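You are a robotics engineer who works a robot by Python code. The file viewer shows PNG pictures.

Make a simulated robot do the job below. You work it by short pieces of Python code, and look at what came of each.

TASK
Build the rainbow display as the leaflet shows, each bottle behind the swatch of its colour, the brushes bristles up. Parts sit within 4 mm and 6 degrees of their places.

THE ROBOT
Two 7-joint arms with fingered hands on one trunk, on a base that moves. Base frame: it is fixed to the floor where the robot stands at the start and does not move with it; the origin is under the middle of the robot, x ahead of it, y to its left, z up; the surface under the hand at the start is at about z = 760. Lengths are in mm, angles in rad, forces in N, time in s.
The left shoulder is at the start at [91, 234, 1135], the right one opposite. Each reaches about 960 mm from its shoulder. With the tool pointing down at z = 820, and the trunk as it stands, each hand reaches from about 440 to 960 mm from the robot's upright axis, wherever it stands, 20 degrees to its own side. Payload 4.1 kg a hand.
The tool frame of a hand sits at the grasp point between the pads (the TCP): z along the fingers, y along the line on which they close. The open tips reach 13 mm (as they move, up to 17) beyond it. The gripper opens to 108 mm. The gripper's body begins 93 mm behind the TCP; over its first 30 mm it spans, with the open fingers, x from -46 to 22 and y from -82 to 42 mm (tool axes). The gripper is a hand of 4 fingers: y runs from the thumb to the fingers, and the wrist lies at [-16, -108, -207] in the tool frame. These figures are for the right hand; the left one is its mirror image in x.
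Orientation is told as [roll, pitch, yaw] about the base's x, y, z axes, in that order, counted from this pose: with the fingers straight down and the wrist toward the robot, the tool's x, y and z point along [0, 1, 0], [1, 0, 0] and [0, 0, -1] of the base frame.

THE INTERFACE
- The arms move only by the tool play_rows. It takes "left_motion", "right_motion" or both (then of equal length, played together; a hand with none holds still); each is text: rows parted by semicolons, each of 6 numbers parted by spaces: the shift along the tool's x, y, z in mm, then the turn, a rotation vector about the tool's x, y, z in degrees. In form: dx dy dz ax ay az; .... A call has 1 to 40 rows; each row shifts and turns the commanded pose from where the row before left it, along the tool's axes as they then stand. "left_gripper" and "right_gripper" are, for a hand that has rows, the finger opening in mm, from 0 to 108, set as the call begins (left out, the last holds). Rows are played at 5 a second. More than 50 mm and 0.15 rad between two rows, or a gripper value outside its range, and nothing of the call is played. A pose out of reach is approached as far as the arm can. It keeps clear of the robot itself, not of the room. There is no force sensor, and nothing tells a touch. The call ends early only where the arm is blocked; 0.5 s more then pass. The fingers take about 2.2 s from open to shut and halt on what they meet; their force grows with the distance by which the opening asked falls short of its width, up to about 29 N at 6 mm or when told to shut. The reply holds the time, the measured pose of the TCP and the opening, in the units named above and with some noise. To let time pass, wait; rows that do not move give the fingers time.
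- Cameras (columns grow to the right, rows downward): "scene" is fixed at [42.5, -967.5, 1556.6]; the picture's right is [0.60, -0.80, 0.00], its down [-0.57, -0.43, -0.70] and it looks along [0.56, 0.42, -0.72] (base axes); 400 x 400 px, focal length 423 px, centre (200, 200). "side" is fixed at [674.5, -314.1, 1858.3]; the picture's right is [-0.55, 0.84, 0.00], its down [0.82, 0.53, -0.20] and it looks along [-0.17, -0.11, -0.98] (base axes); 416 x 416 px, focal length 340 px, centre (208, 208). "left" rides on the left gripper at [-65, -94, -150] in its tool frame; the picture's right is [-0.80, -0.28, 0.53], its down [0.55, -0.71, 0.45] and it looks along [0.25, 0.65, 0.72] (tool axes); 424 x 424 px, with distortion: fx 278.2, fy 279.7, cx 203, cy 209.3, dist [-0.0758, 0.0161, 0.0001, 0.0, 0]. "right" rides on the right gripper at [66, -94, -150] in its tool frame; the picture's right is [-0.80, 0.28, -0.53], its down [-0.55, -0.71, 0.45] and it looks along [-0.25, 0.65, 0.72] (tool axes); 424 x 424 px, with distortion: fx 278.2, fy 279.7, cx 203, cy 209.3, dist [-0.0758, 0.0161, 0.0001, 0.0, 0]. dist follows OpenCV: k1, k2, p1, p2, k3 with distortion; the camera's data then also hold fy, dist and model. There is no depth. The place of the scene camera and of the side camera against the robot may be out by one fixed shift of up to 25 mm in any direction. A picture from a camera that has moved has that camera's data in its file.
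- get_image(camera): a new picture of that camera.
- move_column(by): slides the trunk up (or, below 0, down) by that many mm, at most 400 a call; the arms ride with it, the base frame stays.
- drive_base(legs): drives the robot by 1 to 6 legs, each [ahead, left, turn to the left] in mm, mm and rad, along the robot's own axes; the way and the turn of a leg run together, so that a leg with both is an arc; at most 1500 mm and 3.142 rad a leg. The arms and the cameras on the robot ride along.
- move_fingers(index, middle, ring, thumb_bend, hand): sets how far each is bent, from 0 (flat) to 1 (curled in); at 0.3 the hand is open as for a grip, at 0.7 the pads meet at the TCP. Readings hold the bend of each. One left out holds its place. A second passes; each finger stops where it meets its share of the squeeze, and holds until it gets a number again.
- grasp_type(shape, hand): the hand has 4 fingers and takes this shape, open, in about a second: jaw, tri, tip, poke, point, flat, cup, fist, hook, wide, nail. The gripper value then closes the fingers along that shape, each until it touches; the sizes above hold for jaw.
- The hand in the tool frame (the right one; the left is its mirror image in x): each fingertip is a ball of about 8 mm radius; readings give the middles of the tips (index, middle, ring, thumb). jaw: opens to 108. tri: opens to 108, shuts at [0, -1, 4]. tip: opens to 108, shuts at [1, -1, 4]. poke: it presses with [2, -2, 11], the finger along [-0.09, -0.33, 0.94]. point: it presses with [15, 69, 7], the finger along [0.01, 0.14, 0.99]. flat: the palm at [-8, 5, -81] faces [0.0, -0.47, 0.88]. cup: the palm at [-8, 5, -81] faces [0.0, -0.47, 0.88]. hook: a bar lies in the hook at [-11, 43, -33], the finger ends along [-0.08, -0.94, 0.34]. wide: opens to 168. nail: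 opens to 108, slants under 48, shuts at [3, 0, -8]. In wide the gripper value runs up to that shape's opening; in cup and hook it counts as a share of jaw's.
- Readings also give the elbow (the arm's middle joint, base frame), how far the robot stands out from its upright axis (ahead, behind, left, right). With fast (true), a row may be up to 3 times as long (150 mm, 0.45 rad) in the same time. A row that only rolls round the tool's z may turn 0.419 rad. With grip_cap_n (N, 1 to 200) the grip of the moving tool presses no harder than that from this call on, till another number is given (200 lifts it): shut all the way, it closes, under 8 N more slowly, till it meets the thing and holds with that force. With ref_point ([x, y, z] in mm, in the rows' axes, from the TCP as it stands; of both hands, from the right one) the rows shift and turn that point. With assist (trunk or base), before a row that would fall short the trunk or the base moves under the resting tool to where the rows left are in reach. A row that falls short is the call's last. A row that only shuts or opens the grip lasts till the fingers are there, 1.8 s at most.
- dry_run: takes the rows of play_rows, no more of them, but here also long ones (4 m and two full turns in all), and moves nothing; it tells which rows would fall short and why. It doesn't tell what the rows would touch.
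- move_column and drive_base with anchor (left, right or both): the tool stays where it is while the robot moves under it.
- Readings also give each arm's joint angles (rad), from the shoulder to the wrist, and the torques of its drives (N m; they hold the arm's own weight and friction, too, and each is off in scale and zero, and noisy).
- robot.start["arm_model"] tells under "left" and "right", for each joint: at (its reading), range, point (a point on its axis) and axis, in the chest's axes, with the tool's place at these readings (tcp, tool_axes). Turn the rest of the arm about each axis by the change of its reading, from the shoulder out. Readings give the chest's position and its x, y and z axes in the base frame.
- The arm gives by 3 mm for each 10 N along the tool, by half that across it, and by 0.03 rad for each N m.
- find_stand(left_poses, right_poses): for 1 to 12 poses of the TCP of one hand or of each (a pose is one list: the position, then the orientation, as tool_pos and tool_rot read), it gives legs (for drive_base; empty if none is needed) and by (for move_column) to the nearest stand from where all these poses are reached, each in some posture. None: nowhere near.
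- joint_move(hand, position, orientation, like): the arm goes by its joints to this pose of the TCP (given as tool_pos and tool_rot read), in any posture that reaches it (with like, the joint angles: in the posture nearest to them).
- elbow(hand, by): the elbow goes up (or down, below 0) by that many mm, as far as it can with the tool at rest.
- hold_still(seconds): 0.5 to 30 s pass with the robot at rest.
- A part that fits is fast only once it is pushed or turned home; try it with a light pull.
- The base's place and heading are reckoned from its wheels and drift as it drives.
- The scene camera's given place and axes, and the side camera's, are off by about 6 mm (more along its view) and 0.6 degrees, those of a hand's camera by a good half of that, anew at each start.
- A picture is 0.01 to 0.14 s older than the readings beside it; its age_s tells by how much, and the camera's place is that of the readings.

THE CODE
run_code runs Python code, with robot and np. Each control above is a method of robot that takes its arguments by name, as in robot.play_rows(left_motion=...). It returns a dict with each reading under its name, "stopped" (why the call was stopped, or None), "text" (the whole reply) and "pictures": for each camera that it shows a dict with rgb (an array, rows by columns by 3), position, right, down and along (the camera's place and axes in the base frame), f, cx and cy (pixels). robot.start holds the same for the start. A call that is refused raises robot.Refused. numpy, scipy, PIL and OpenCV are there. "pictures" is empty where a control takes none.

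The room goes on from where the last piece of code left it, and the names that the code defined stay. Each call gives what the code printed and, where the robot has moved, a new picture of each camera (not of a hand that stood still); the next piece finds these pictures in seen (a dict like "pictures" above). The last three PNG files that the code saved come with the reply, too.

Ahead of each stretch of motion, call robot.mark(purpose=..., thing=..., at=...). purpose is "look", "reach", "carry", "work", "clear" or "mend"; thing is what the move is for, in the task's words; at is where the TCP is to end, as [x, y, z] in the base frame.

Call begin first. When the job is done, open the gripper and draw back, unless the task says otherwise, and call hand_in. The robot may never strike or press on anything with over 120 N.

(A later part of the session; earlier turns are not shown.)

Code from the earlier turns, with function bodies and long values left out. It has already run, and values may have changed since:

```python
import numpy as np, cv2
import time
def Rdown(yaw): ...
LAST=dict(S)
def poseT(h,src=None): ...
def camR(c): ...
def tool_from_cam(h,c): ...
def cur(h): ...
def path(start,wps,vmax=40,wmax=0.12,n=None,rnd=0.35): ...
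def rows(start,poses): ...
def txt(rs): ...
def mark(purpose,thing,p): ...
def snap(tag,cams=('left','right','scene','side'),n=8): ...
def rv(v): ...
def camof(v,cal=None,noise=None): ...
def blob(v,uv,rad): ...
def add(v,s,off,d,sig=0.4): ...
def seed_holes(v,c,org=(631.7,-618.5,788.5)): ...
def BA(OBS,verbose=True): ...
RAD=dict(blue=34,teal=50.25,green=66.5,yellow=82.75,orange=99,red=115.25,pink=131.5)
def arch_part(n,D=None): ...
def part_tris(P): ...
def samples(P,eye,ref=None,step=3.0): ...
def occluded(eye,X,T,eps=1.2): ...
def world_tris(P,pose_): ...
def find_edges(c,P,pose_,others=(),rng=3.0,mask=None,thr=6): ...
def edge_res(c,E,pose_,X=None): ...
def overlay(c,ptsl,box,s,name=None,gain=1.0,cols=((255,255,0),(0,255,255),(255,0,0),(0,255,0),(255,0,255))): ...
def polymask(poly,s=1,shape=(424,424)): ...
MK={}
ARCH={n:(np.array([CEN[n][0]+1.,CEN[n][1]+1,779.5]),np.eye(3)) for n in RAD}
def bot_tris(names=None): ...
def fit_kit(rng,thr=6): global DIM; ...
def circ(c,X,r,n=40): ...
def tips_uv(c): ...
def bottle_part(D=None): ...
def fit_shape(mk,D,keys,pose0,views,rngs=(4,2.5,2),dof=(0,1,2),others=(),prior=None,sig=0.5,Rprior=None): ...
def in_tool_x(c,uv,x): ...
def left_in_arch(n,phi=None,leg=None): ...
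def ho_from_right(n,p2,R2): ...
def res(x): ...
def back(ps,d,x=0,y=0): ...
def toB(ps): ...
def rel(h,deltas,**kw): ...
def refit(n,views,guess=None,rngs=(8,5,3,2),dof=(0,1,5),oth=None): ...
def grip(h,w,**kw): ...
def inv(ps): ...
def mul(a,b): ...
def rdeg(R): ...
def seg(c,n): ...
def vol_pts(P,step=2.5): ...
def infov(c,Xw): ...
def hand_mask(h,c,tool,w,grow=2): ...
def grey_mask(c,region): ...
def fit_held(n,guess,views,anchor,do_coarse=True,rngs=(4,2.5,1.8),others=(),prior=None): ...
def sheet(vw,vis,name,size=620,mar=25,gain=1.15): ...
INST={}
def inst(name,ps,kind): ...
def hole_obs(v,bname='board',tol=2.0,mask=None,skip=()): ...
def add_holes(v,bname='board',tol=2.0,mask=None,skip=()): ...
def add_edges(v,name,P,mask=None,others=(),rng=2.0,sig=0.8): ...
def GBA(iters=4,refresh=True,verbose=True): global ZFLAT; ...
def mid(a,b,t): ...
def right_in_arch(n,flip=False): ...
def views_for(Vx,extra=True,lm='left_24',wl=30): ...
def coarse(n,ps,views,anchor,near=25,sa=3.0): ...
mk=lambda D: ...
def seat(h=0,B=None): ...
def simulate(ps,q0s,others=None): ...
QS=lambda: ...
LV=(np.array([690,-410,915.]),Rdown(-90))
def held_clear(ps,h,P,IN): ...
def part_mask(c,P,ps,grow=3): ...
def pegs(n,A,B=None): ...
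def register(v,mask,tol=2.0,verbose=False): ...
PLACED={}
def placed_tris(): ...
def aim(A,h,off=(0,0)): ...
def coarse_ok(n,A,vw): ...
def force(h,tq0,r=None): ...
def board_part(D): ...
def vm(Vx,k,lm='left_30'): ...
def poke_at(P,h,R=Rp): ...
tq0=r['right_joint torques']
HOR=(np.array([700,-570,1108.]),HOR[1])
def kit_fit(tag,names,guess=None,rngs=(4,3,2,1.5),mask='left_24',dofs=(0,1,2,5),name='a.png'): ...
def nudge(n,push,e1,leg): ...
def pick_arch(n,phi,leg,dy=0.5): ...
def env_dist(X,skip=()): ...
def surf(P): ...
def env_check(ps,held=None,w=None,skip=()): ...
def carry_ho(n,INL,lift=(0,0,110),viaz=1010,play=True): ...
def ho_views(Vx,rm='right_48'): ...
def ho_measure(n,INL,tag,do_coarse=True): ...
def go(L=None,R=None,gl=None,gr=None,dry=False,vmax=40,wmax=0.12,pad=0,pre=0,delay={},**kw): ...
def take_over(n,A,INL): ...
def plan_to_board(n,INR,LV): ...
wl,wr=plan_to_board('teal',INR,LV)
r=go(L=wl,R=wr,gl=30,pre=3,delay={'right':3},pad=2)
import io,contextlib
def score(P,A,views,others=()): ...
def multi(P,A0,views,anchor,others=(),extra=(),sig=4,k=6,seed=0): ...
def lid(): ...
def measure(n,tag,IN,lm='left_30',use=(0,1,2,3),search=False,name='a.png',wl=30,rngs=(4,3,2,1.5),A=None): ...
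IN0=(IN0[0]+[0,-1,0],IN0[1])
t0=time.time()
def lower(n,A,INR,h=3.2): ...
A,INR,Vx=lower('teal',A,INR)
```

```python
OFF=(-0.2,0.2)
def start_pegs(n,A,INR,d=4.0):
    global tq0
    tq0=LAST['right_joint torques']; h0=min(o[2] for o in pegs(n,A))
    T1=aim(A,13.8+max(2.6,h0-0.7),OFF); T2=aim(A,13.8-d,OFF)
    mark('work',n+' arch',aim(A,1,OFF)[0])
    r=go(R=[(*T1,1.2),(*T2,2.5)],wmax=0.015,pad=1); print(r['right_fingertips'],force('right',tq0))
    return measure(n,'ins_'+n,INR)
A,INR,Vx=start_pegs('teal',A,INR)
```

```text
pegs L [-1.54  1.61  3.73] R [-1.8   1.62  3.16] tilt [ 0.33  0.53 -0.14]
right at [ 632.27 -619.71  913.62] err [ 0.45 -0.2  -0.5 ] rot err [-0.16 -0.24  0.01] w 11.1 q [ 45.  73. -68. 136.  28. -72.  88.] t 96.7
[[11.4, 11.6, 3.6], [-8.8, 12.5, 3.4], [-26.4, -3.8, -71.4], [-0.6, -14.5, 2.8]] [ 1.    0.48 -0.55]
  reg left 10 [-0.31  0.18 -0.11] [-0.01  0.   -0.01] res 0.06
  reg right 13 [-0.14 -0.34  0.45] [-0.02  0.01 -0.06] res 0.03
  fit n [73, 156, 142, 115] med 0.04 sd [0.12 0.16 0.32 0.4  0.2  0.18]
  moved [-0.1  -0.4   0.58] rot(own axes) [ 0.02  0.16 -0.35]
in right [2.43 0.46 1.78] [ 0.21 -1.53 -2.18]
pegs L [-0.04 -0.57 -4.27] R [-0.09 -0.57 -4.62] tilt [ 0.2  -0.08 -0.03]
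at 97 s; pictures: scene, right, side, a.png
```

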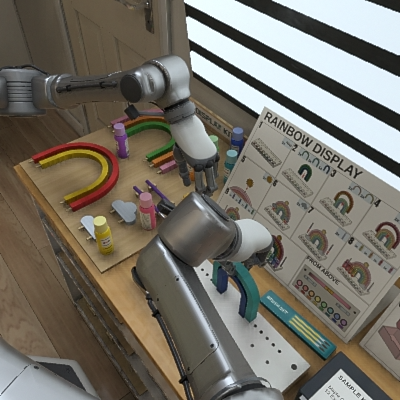

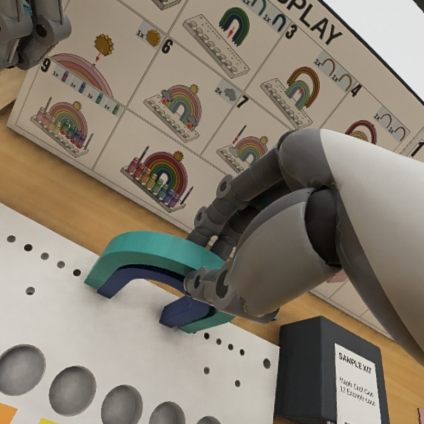

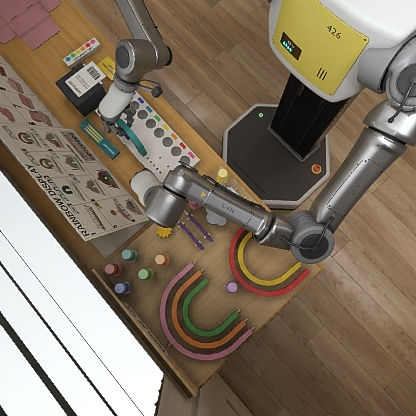

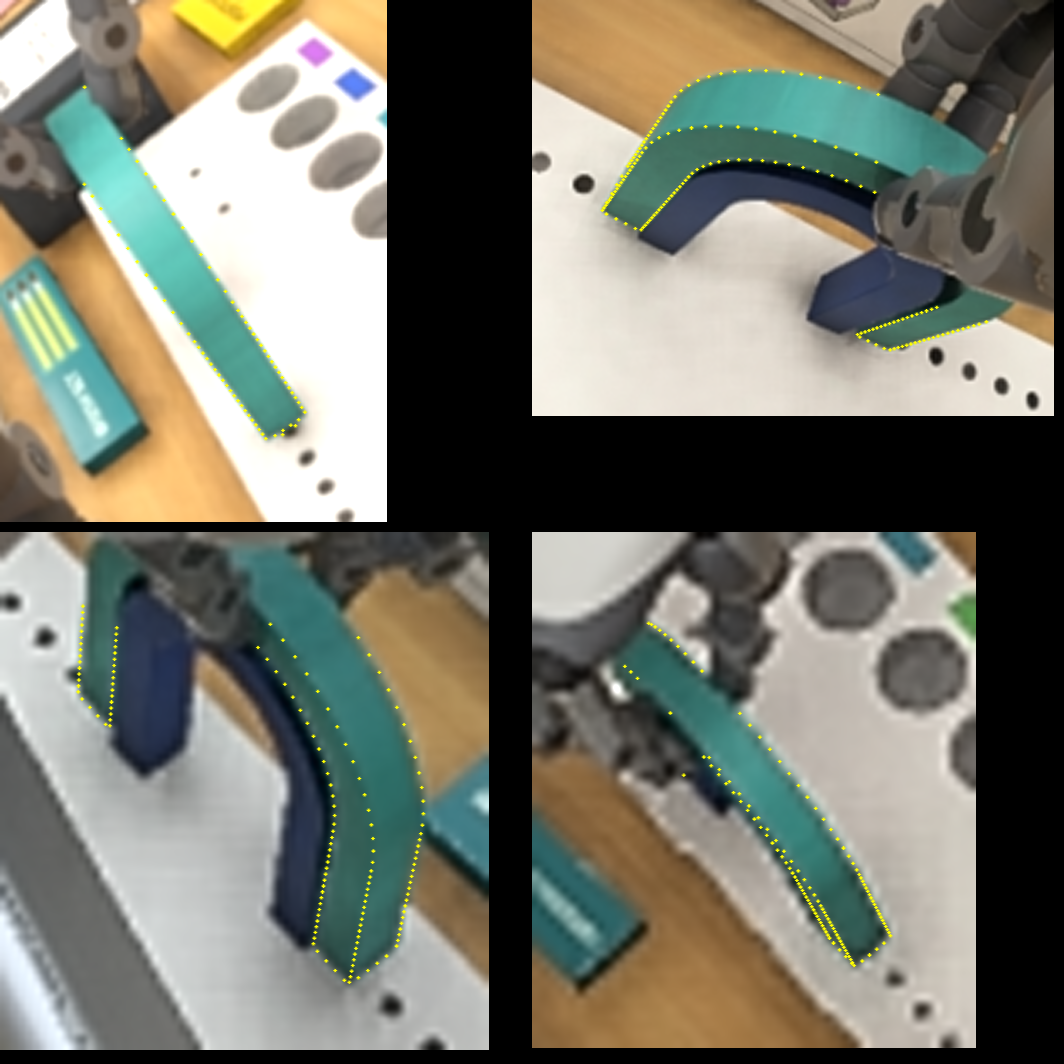

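```python
def seat_release(n,A,INR):
    T=aim(A,0.9-2.2,OFF)
    r=go(R=[(*T,4)],wmax=0.02,pad=1); print(force('right',tq0))
    A,IN2,Vx=measure(n,'seat_'+n,INR,A=seat(1))
    z=[o[2] for o in pegs(n,A)]
    if max(z)>-12.0: print('NOT SEATED'); return A
    p,Rm=cur('right'); mark('clear',n+' arch',p+[0,0,32])
    r=rel('right',[(0,0,0.6),(0,0,0),(0,0,0),(0,0,2),(0,0,10),(0,0,14),(0,0,6),(0,0,0)],right_gripper=48)
    MK['right_shut']=MK['right_48']
    try: A,_,Vx=measure(n,'done_'+n,INR,A=A)
    finally: MK['right_shut']=MK['right_shut0']
    PLACED[n]=(arch_part(n),A); return A
A=seat_release('teal',A,INR)
```

```text
right at [ 633.06 -618.94  903.94] err [ 0.74 -0.46  0.96] rot err [ 0.23 -0.11  0.03] w 11.6 q [ 44.  72. -69. 135.  26. -71.  88.] t 97.9
[1.59 1.17 2.42]
  reg left 9 [-0.26  0.13 -0.1 ] [-0.01 -0.    0.04] res 0.04
  reg right 13 [-0.72  0.02  1.47] [-0.03  0.02 -0.04] res 0.04
  fit n [168, 159, 142, 118] med 0.06 sd [0.09 0.16 0.29 0.4  0.18 0.15]
  moved [-0.29 -0.    0.33] rot(own axes) [-0.76  0.06  0.31]
in right [2.35 0.22 1.13] [ 0.34 -2.05 -1.36]
pegs L [  0.25  -0.68 -12.74] R [ -1.08  -0.67 -12.2 ] tilt [-0.31  0.06 -0.76]
pegs L [  0.25  -0.68 -12.74] R [ -1.08  -0.67 -12.2 ] tilt [-0.31  0.06 -0.76]
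right at [ 633.47 -616.69  935.21] w 47.5 tips [[9.5, 31.0, 4.0], [-9.3, 31.9, 3.7], [-26.7, -7.0, -60.1], [-2.7, -31.3, 3.3]] tq [16.32, 9.27, 10.02, 0.73, -2.07, 0.22, -0.12] t 101.1
  reg left 9 [-0.26  0.22 -0.1 ] [-0.   -0.    0.04] res 0.05
  reg right 13 [-1.27 -0.46  0.82] [-0.04  0.03  0.01] res 0.03
  fit n [207, 160, 183, 126] med 0.06 sd [0.08 0.18 0.32 0.45 0.15 0.15]
  moved [-0.14 -0.1   0.31] rot(own axes) [-0.05 -0.03 -0.15]
in right [-0.47  0.22 31.36] [ 0.22 -1.89 -1.41]
pegs L [  0.23  -0.45 -12.3 ] R [ -1.19  -0.44 -12.02] tilt [-0.16  0.02 -0.81]
at 101 s; pictures: scene, right, side, a.png
```

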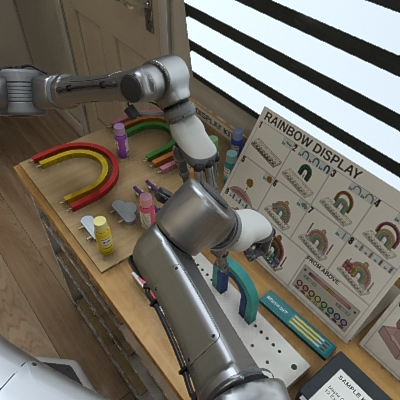

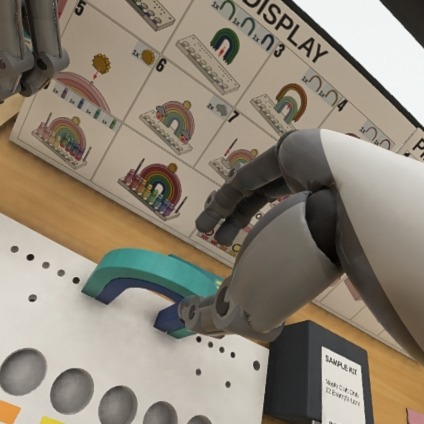

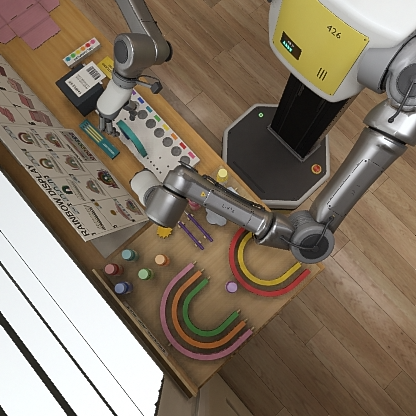

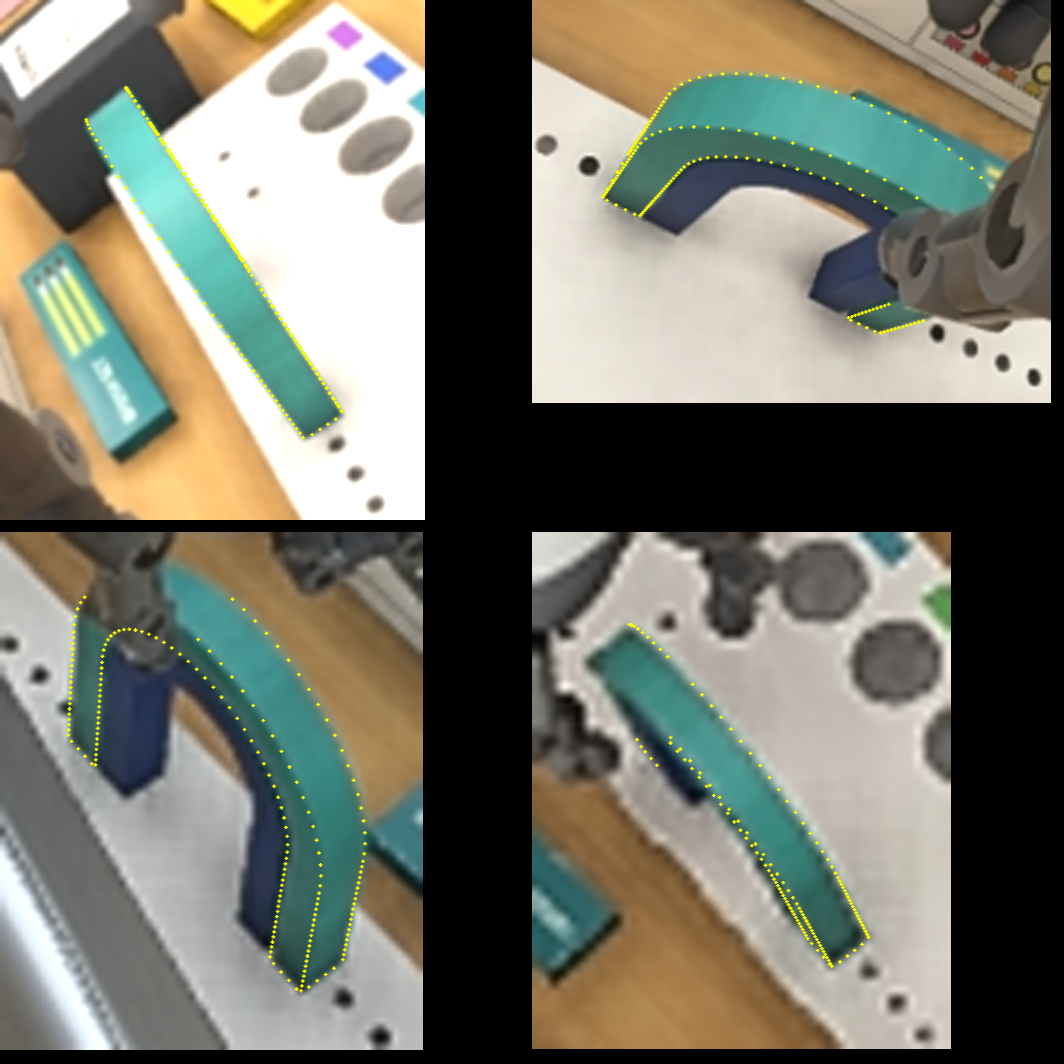

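```python
def to_kit(n,hv,via,gl=22,sbd=55):
    sb=back(HOR,sbd); pr=cur('right'); m=mid(pr,sb,0.3); m[0][2]=max(m[0][2],pr[0][2]+50)
    wr=[m,sb]; wl=via+[(*hv,25)]
    ps=go(L=wl,R=wr,dry=True); simulate(ps,QS()); env_check(ps,w={'left':30,'right':48})
    mark('reach',n+' arch',hv[0])
    r=go(L=wl,R=wr,gl=gl,gr=48,pad=1); print(r['left_fingertips'])
hv=(ARCH['green'][0]*[1,1,0]+[8,10,825],Rdown(-90))
to_kit('green',hv,[([775,-200,935],Rdown(-90)),([812,-70,890],Rdown(-90))])
Vx,c=kit_fit('hov_green',['green','orange'])
```

```text
14 rows; every row is in reach
arm-arm clearance [145, 174, 215, 253, 292, 332, 348, 348, 348, 347, 347, 347, 347, 347]
 env left hand (50, 'b_orange', 5) held (1000000000.0,)
 env right hand (23, 'p_teal', 0) held (1000000000.0,)
left at [815.13 -52.88 825.89] err [-1.8   0.08  0.89] rot err [ 0.2  -0.02 -0.14] w 22.8 q [ 56.  36. -33.  48.  91. -85. -81.] t 105.2
right at [ 709.49 -607.63 1146.14] err [-1.21 -0.24 -0.75] rot err [-0.04  0.31  0.19] w 47.5 q [ 70.  75. -47. 112.  98. -82. 104.] t 105.2
[[-9.2, 19.6, 4.7], [10.2, 18.6, 4.3], [27.7, -7.2, -58.9], [1.2, -20.4, 2.6]]
  fit n [223] med 0.1 sd [0.11 0.09 0.18 0.15]
green [807.05 -60.36 778.56] [-1.88  2.6   0.53] 1.144790361356852
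  fit n [218] med 0.15 sd [0.1  0.08 0.14 0.11]
orange [807.95 -60.11 778.46] [-1.44  0.72  0.43] 0.07964424295043782
at 105 s; pictures: scene, right, left, side, a.png
```

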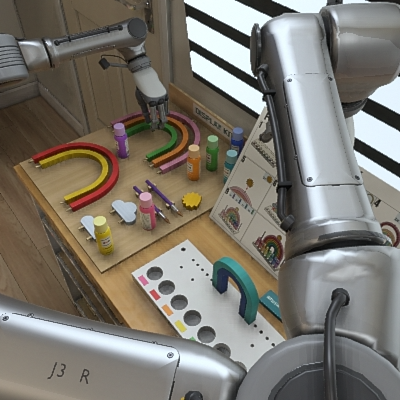

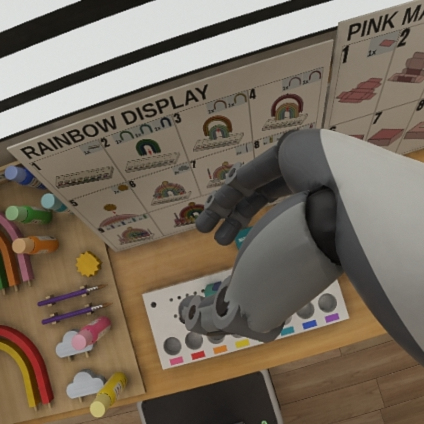

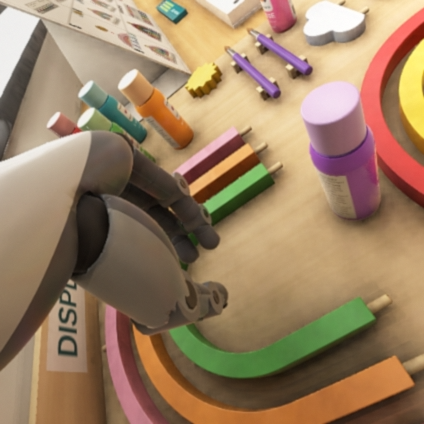

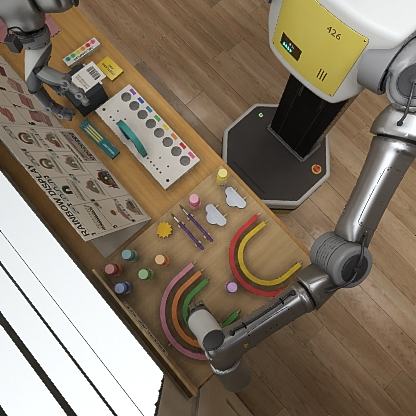

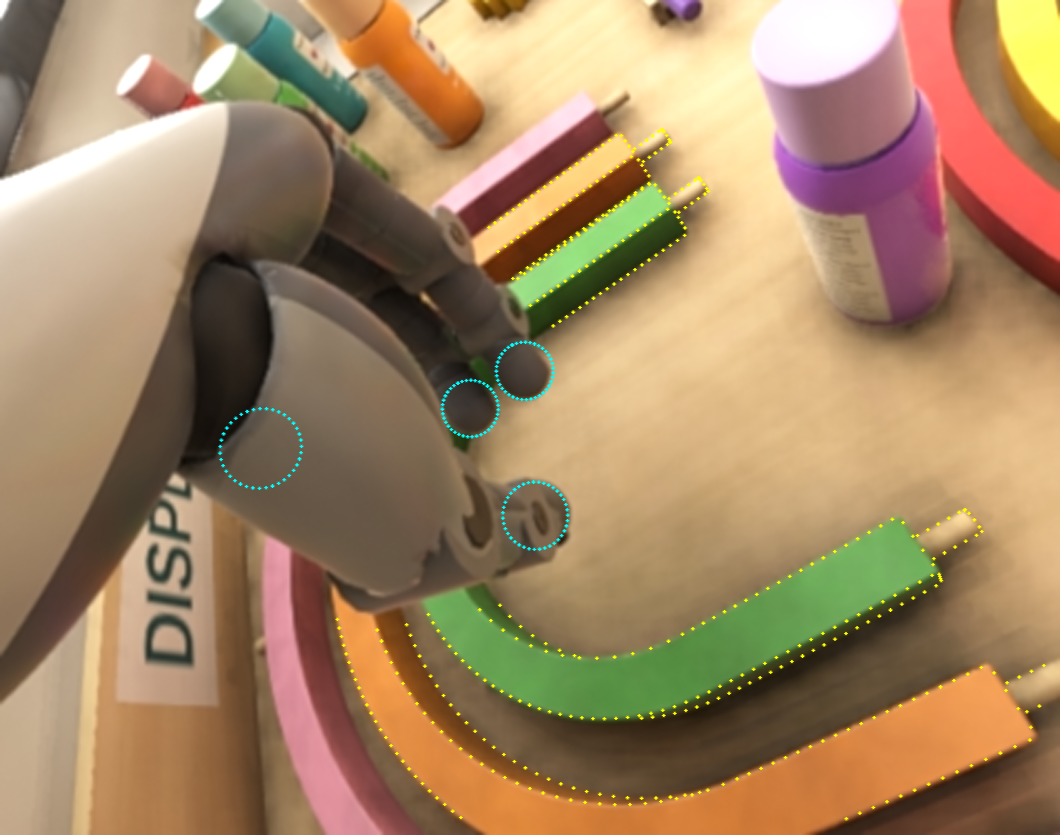

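```python
def nudge(n,push,e1,leg):
    c=ARCH[n][0]; r_=RAD[n]; z=c[2]+8.7+3.3-2.5; Rm=Rdown(-90); ty=-LAST['left_fingertips'][3][1]
    vin=c[1]+np.sqrt((r_-7.2)**2-max(e1+1,0)**2); vc=vin-ty-8.2
    end=np.array([c[0]-leg,c[1]+push-r_+1.5,c[2]+26.5])
    return [([c[0]+e1,vc-9,z+8],Rm,16),([c[0]+e1,vc-6,z],Rm,8),([c[0]+e1,vc+push,z],Rm,7),([c[0]+e1,vc+push,z+0.01],Rm,0.02),([c[0]+e1-3,vc+push-14,z+21],Rm,14),(end+[0,0,4],Rm,30),(end,Rm,8)]
wl=nudge('green',15.5,6,14)
mark('reach','green arch',wl[-1][0])
r=go(L=wl,pad=1)
Vx,c=kit_fit('gap_green',['green','orange'],guess={'green':(ARCH['green'][0]+[0,15,0],np.eye(3))},rngs=(9,6,4,3,2,1.5))
```

```text
left at [ 793.92 -110.74  804.53] err [ 0.88 -0.88 -0.53] rot err [-0.26 -0.18  0.2 ] w 22.8 q [ 47.  31. -24.  62.  79. -87. -72.] t 109.2
  fit n [119] med 0.06 sd [0.26 0.4  0.46 0.34]
green [808.51 -44.34 778.41] [ 1.46 16.02 -0.15] -1.0264747287400549
  fit n [119] med 0.12 sd [0.46 0.68 0.55 0.43]
orange [809.88 -61.18 778.3 ] [ 1.93 -1.07 -0.16] -0.04531864141999504
at 109 s; pictures: scene, left, side, a.png
```

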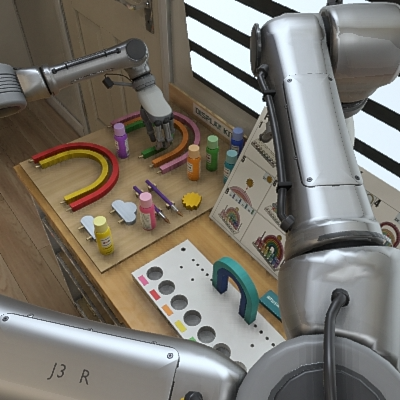

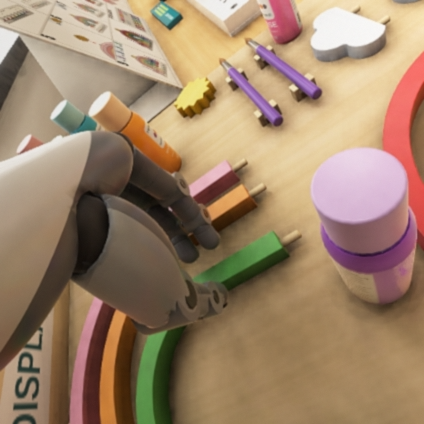

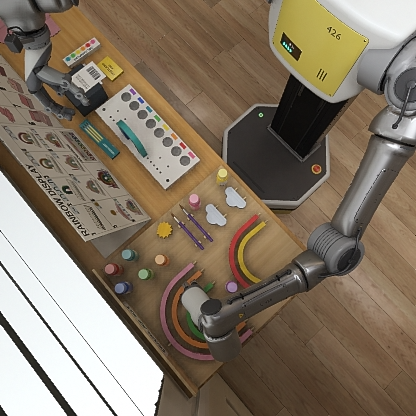

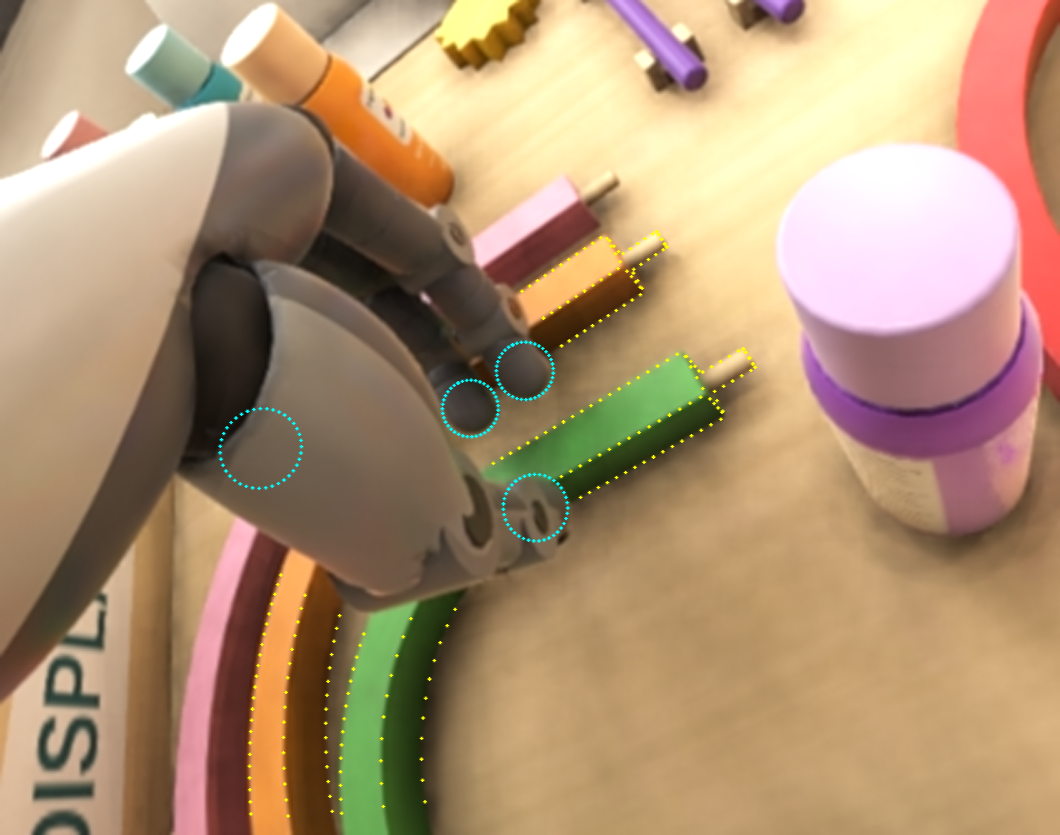

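```python
INL=pick_arch('green',-90,14,dy=0.0)
del ARCH['green']
wp=carry_ho('green',INL,lift=(6,-18,125),viaz=1020)
```

```text
left at [ 794.84 -109.94  781.83] err [ 1.52  0.64 -1.88] rot err [-0.02  0.28  0.07] w 22.8 q [ 48.  30. -25.  58.  79. -86. -75.] t 110.4
[[-9.2, 19.6, 4.7], [10.0, 17.9, 3.7], [27.7, -7.2, -58.9], [0.7, -18.3, 3.2]]
left w 11.6 tips [[-8.8, 12.4, 4.0], [10.1, 12.5, 4.3], [27.5, -8.1, -62.3], [0.0, -12.6, 2.8]] at [ 794.77 -109.86  781.55] t 111.5
  fit n [98] med 0.06 sd [0.5  0.71 0.65 1.37 1.02 0.81]
  moved [ 1.67  0.44 -1.66] rot(own axes) [-0.11  0.1   1.26]
grasp point in left [ 0.23  0.26 -0.22] [-0.13  0.19 -1.21]
18 rows; every row is in reach
arm-arm clearance [348, 348, 348, 348, 348, 348, 348, 340, 302, 265, 227, 192, 161, 137, 120, 115, 113, 113]
 env left hand (49, 'b_purple', 0) held (34, 'b_purple', 0)
held: clearance, lowest z [(587, 776), (571, 800), (550, 832), (530, 863), (507, 888), (477, 908), (436, 923), (395, 937), (353, 952), (311, 966), (269, 976), (227, 981), (186, 982), (146, 981), (108, 980), (70, 979), (46, 979), (38, 979)]
at 112 s; pictures: scene, left, side, a.png
```

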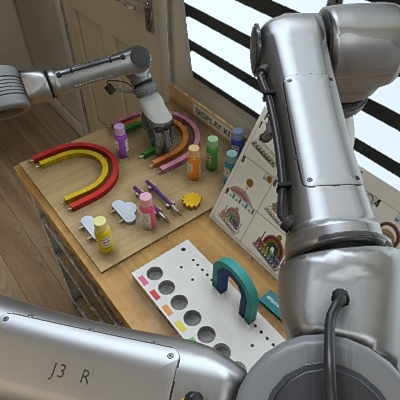

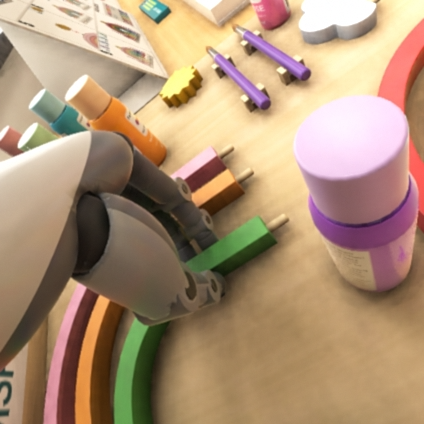

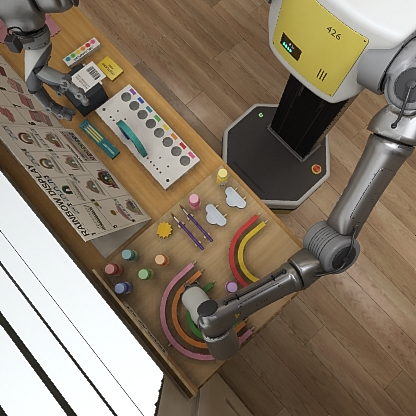

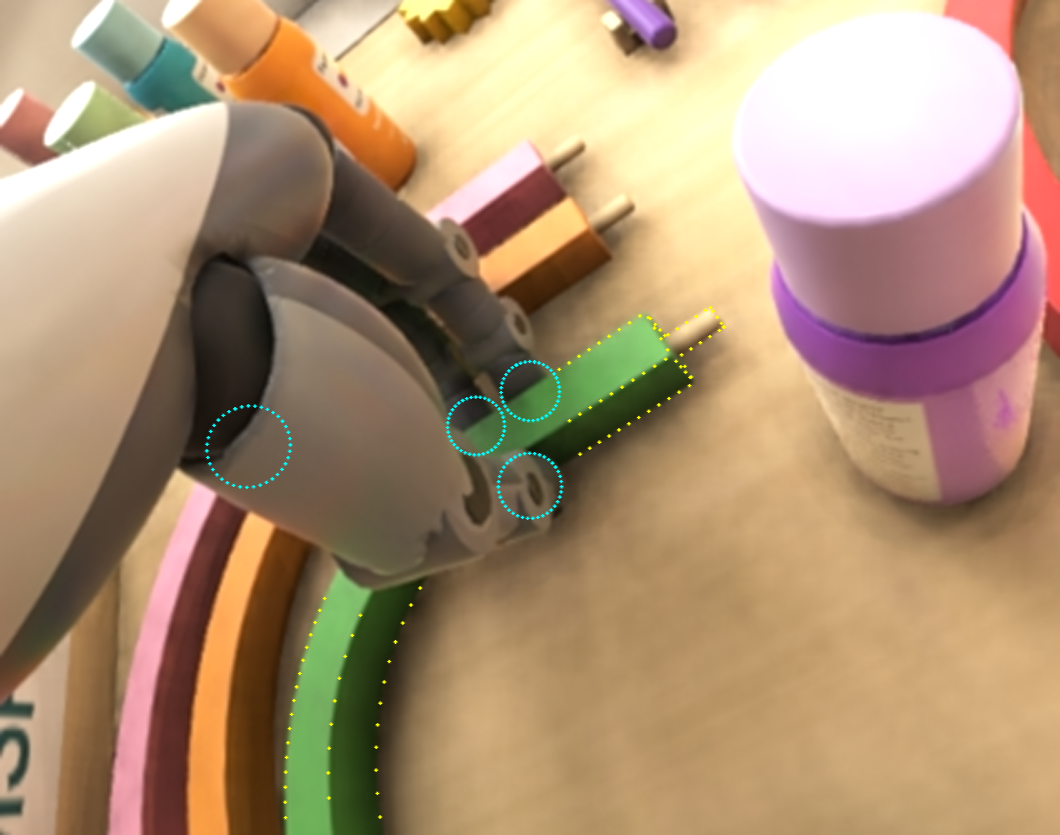

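```python
def ho_measure(n,INL,tag,sig=6):
    Vx=snap(tag); vw=ho_views(Vx); A0=mul(vw[0][0]['tool'],INL); an=inv(INL)[0]; P=arch_part(n)
    ex=[]
    try: ex=[coarse(n,A0,vw[:2],an,sa=1.5)]
    except Exception as e: print('coarse failed',e)
    A=multi(P,A0,vw[:2],an,extra=ex,sig=sig,k=5)
    A,vis=fit_held(n,A,vw,an,do_coarse=False,rngs=(4,3,2,1.5))
    print('droop',rdeg(A0[1].T@A[1])); sheet(vw,vis,'a.png',size=520)
    e=mul(inv(vw[1][0]['tool']),mul(A,right_in_arch(n))); print('apex in right',e[0],rdeg(e[1]))
    return A,mul(inv(vw[0][0]['tool']),A),Vx
mark('carry','green arch',wp[-1][0])
r=go(L=wp,pad=1); print(r['left_fingertips'])
A,INL,Vx=ho_measure('green',INL,'ho_green')
```

```text
left at [ 628.44 -554.03 1026.78] err [-3.64 -4.06 -0.77] rot err [ 0.25 -0.13 -0.04] w 9.5 q [ 58.  13. -50. 115.  57. -78. -73.] t 116.6
[[-8.8, 12.4, 4.0], [7.8, 13.3, 3.4], [27.0, -4.1, -70.3], [-1.0, -12.6, 2.1]]
  scores [121, 121, 121, 121, 121, 35, 31]
  fit n [98, 178, 197, 274] med 0.07 sd [0.07 0.14 0.14 0.26 0.13 0.19]
  moved [0.02 0.05 0.09] rot(own axes) [0.01 0.02 0.04]
droop [1.03 0.62 0.1 ]
apex in right [-3.7  -0.73 53.04] [ 0.5   0.34 -1.15]
at 117 s; pictures: scene, left, side, a.png
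```

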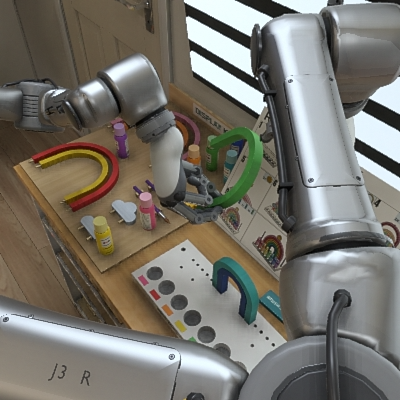

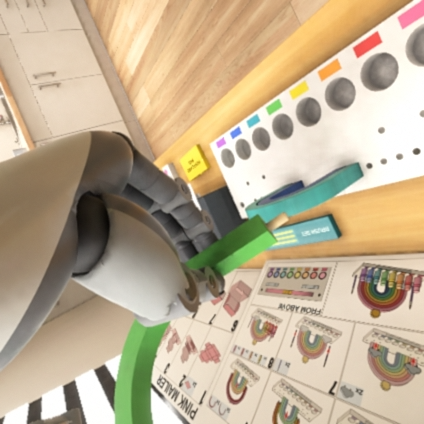

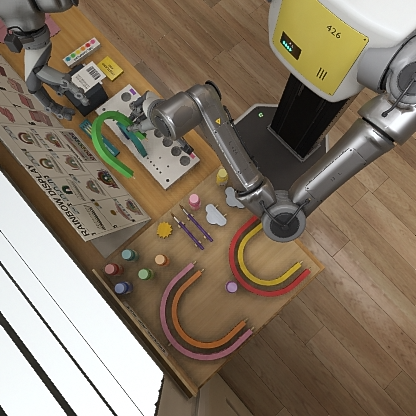

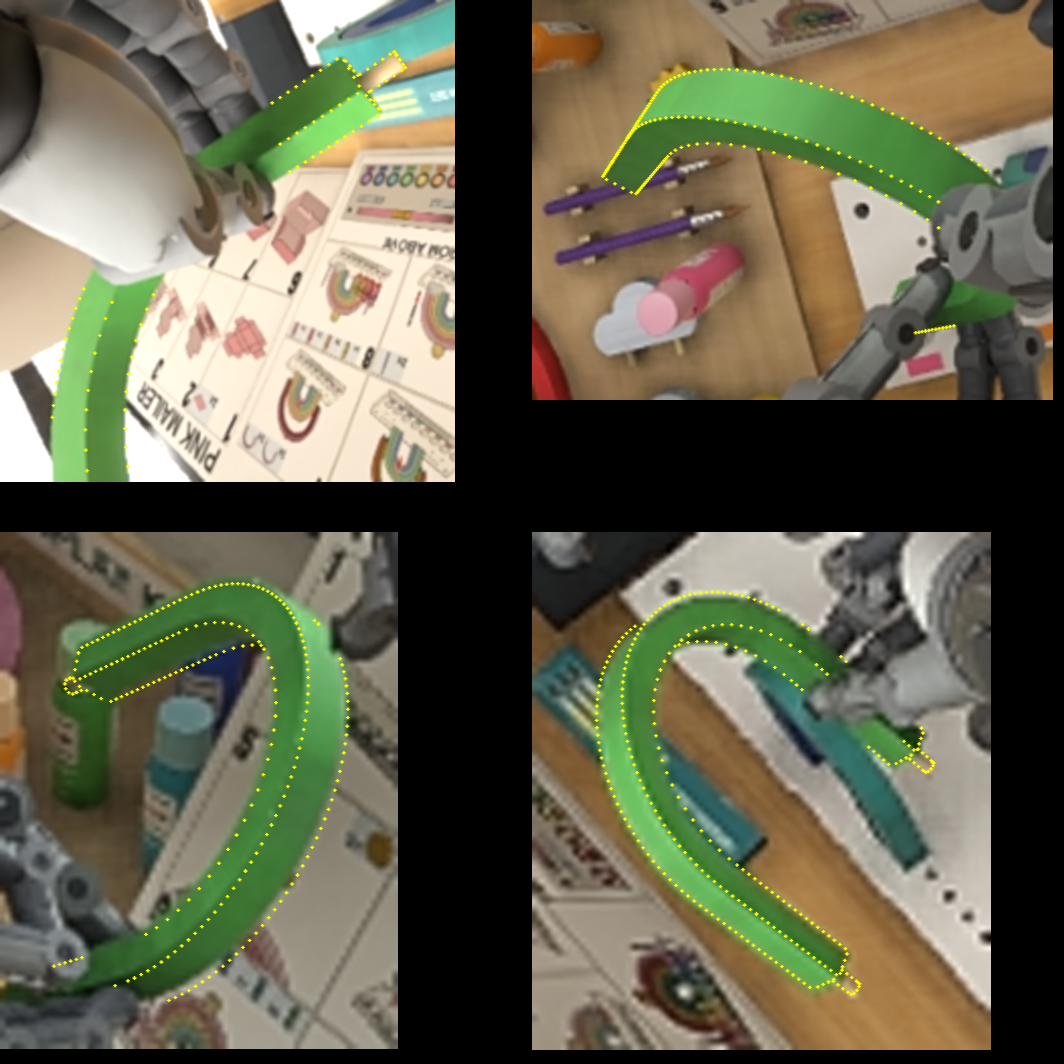

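```python
def take_over(n,A,INL,dz=1.0):
    G=mul(A,right_in_arch(n)); G=(G[0]+G[1]@[0,0.6,dz],G[1])
    wp=[(back(G,26)[0],G[1],25),(*G,14)]
    go(R=wp,dry=True); mark('reach',n+' arch',G[0])
    r=go(R=wp,gr=36)
    r=grip('right',0)
    Vx=snap('both_'+n); vw=ho_views(Vx,'right_shut')
    A,vis=fit_held(n,A,vw,[RAD[n],0,0],do_coarse=False,rngs=(4,3,2,1.5)); sheet(vw,vis,'a.png',size=520)
    INR=mul(inv(vw[1][0]['tool']),A); e=mul(INR,right_in_arch(n)); print('in right',e[0],rdeg(e[1])); return INR
def plan_to_board(n,INR,LV,dh=-4,delay=3):
    Ro=RAD[n]-9; htop=62+Ro+13.8     # height at which the peg tips are level with the inner arch's top
    Th=mul(seat(htop+22),inv(INR)); T=mul(seat(htop+dh),inv(INR)); pr=cur('right'); pl=cur('left')
    m=mid(pr,Th,0.5); m[0][2]=max(m[0][2],Th[0][2]+15); m[0][1]-=12
    wr=[m,Th,(*T,25)]
    b=back(pl,45); m=mid(b,LV,0.5); m[0][2]=max(m[0][2],1020); m[0][0]=min(m[0][0],b[0][0]); m[0][1]+=25
    wl=[(*b,22),m,LV]
    ps=go(L=wl,R=wr,dry=True,pre=3,delay={'right':delay}); simulate(ps,QS()); env_check(ps,('right',arch_part(n),INR),w={'left':30}); held_clear(ps,'right',arch_part(n),INR)
    return wl,wr
INR=take_over('green',A,INL)
wl,wr=plan_to_board('green',INR,LV,dh=-8)
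```

```text
5 rows; every row is in reach
right at [ 696.39 -575.2  1105.01] err [ 0.53 -1.59 -1.12] rot err [-0.07  0.17 -0.29] w 35.2 q [ 66.  74. -49. 118.  93. -78. 109.] t 118.1
right w 12.9 tips [[10.2, 13.5, 3.7], [-9.6, 12.4, 3.4], [-26.5, -8.4, -61.2], [-0.1, -17.5, 3.3]] at [ 695.64 -575.21 1105.52] t 119.4
  fit n [83, 133, 103, 242] med 0.08 sd [0.08 0.16 0.17 0.29 0.13 0.19]
  moved [-0.61  0.81  0.48] rot(own axes) [ 1.72 -0.08 -0.09]
in right [ 1.52 -2.57 -0.03] [-0.03 -0.07 -2.06]
19 rows; every row is in reach
arm-arm clearance [59, 59, 59, 61, 66, 71, 82, 85, 83, 85, 88, 94, 104, 118, 130, 142, 150, 156, 159]
 env left hand (74, 'b_pink', 18) held (1000000000.0,)
 env right hand (121, 'p_teal', 18) held (21, 'p_teal', 18)
held: clearance, lowest z [(8, 978), (8, 978), (8, 978), (7, 978), (12, 978), (27, 978), (37, 976), (41, 970), (53, 961), (62, 952), (63, 944), (48, 938), (38, 933), (38, 930), (54, 929), (73, 929), (83, 916), (89, 904), (92, 900)]
at 119 s; pictures: scene, right, side, a.png
```

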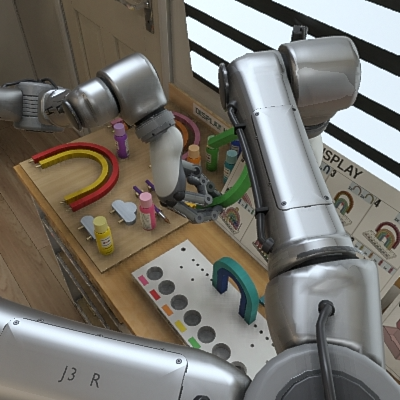

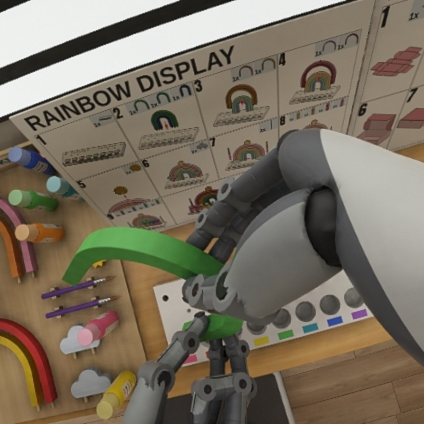

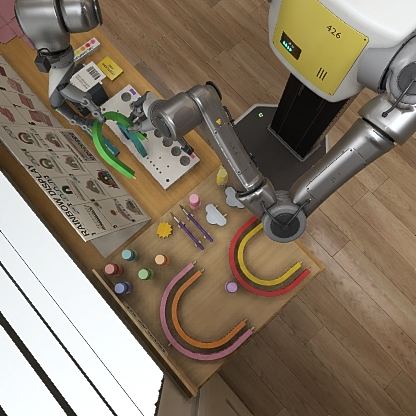

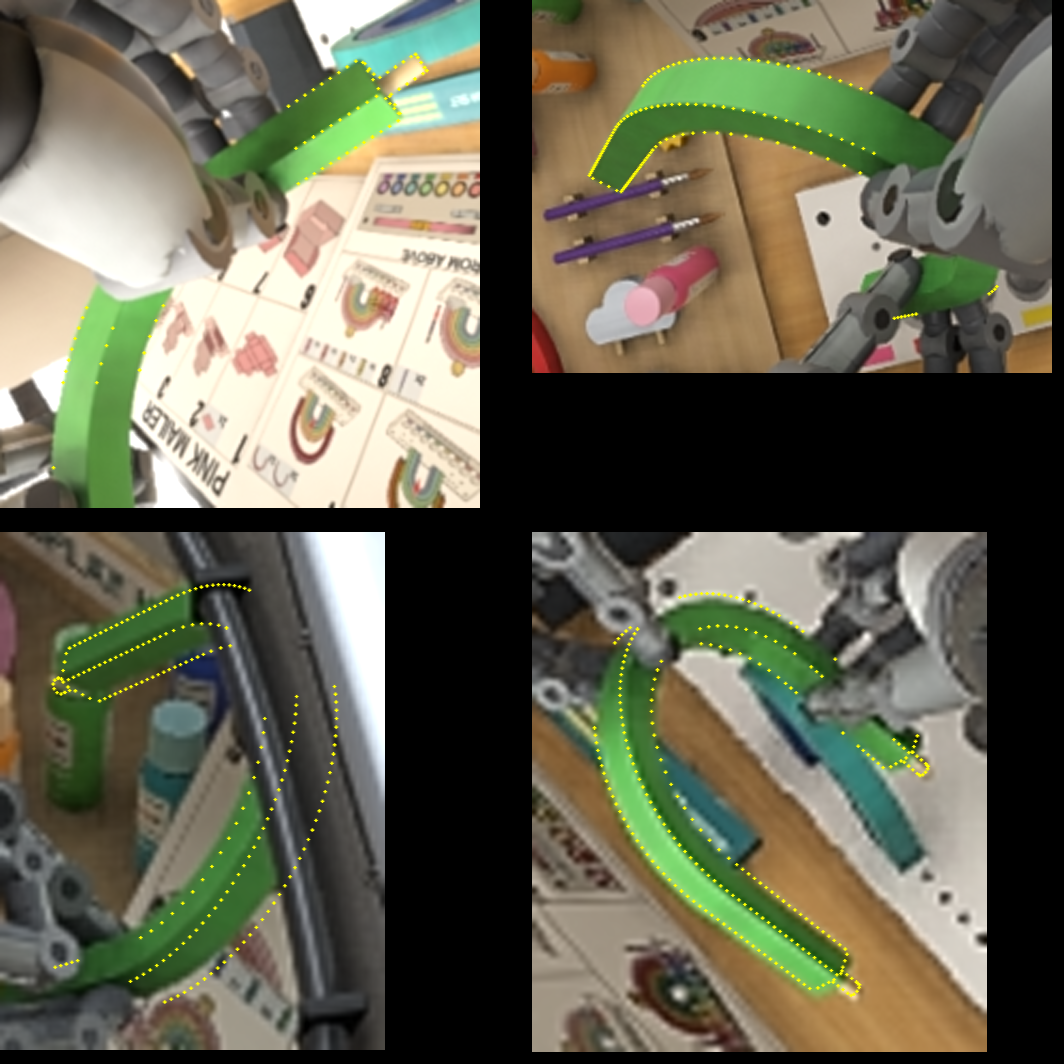

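```python
def to_board(n,wl,wr,INR,delay=3):
    mark('carry',n+' arch',wr[-1][0])
    r=go(L=wl,R=wr,gl=30,pre=3,delay={'right':delay},pad=2); print(r['right_fingertips'])
    return measure(n,'pre_'+n,INR,search=True)
A,INR,Vx=to_board('green',wl,wr,INR)
```

```text
left at [ 691.66 -406.93  914.44] err [ 1.66  3.07 -0.56] rot err [ 0.35 -0.18 -0.15] w 31.1 q [ 49.  16. -36.  97.  65. -87. -27.] t 125.1
right at [ 637.72 -618.79 1045.33] err [ 2.26 -0.46  0.79] rot err [-0.24 -0.21  0.17] w 10.1 q [ 60.  79. -60. 142.  51. -80.  83.] t 125.1
[[7.0, 12.6, 3.8], [-9.8, 12.1, 3.8], [-26.5, -4.4, -70.9], [-0.3, -14.4, 2.9]]
  scores [132, 46, 41, 37, 34, 31, 24]
  reg left 9 [-0.83 -1.08  0.71] [-0.05  0.01 -0.11] res 0.05
  reg right 13 [-0.2   0.3   1.27] [ 0.    0.02 -0.01] res 0.04
  fit n [173, 209, 192, 190] med 0.07 sd [0.08 0.11 0.19 0.24 0.13 0.11]
  moved [-0.72  0.39  2.03] rot(own axes) [ 0.08  0.13 -0.06]
in right [1.57 0.35 2.69] [ 1.23 -1.44  2.94]
pegs L [  7.66  -4.37 109.04] R [ -3.53  -3.84 112.81] tilt [-1.58  1.08 -4.84]
at 125 s; pictures: scene, right, left, side, a.png
```

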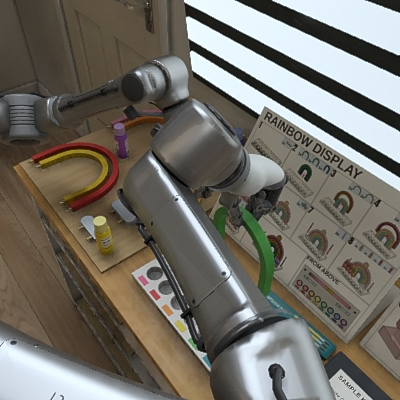

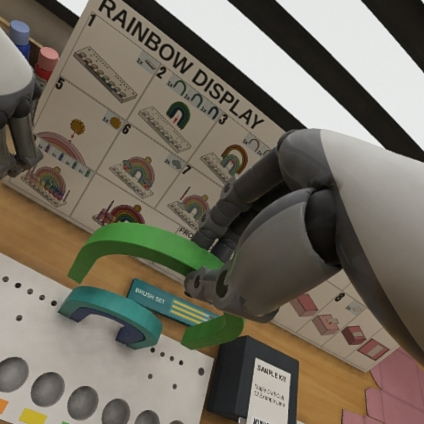

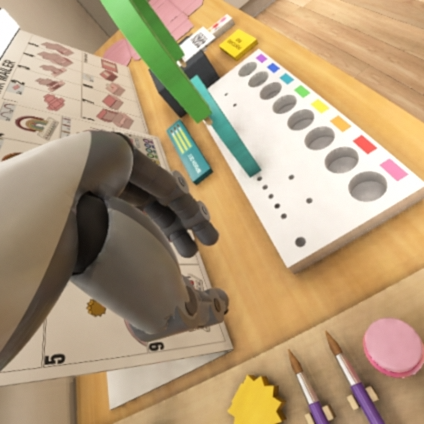

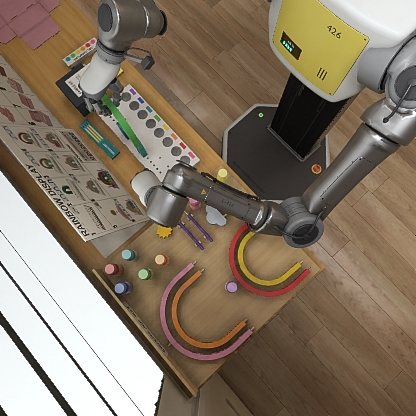

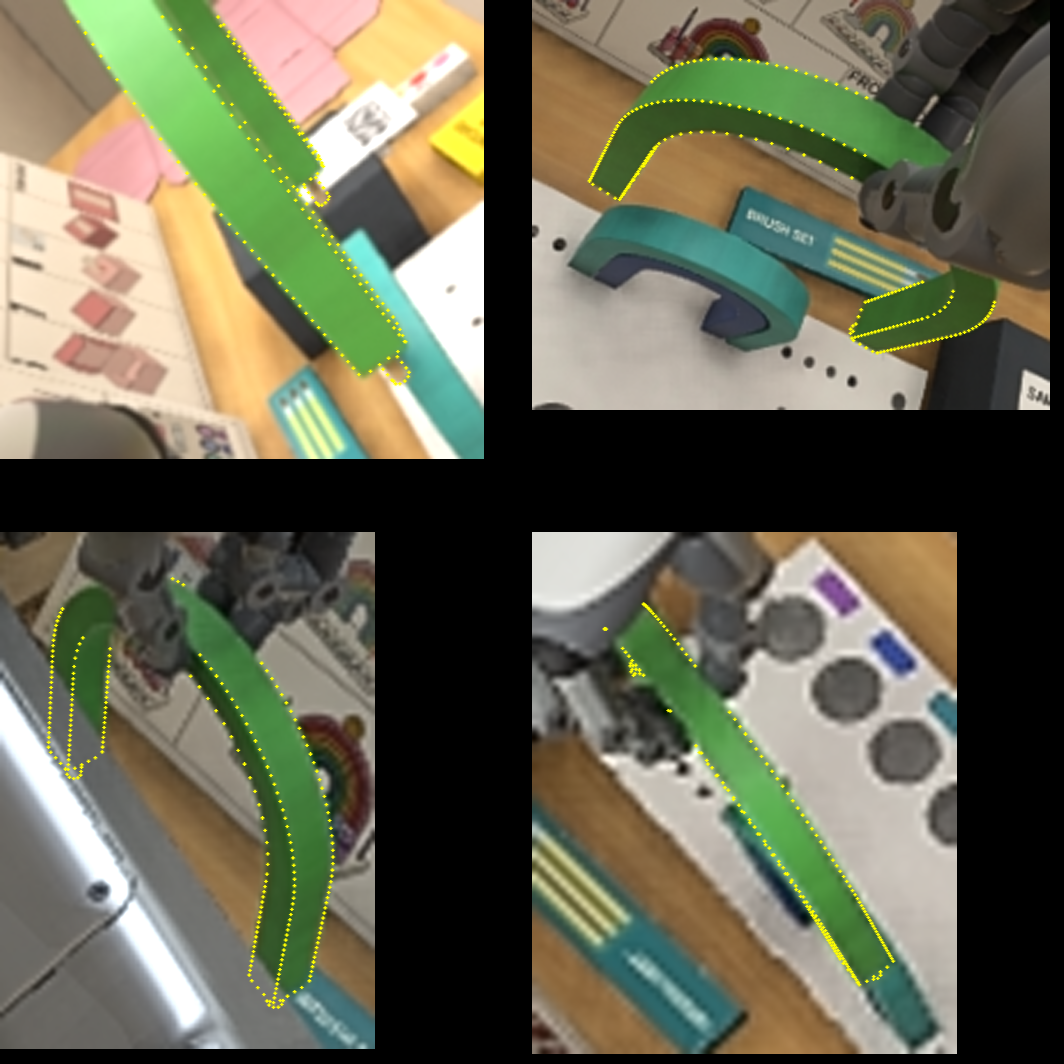

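```python
def lower(n,A,INR,h=3.5):
    h0=min(o[2] for o in pegs(n,A)); T1=aim(A,13.8+h0-16,(0,0)); T2=aim(A,13.8+h+12,(0,0)); T3=aim(A,13.8+h,(0,0))
    mark('carry',n+' arch',T3[0]); tq=LAST['right_joint torques']
    r=go(R=[(*T1,10),(*T2,20),(*T3,8)],wmax=0.04,pad=2); print(r['right_fingertips'])
    return measure(n,'low_'+n,INR)
A,INR,Vx=lower('green',A,INR)
```

```text
pegs L [  7.66  -4.37 109.04] R [ -3.53  -3.84 112.81] tilt [-1.58  1.08 -4.84]
right at [ 632.3  -616.65  938.26] err [-0.55  1.83  0.31] rot err [0.27 0.17 0.26] w 10.2 q [ 45.  75. -65. 138.  31. -69.  82.] t 128.0
[[10.0, 12.5, 4.2], [-11.2, 11.9, 4.2], [-26.5, -4.4, -70.9], [-0.2, -16.8, 3.8]]
  reg left 9 [-0.83 -1.18  0.53] [-0.05  0.01 -0.1 ] res 0.08
  reg right 11 [-0.13 -1.36  1.31] [-0.05  0.02 -0.01] res 0.05
  fit n [110, 182, 166, 137] med 0.05 sd [0.1  0.13 0.25 0.44 0.17 0.14]
  moved [-0.72 -1.03  1.3 ] rot(own axes) [ 0.68 -1.36  1.03]
in right [ 1.99 -0.29  2.71] [-0.11 -2.45  2.23]
pegs L [ 0.85 -1.25  3.  ] R [ 3.01 -1.22  4.76] tilt [-0.75 -1.21  0.94]
at 128 s; pictures: scene, right, side, a.png
```

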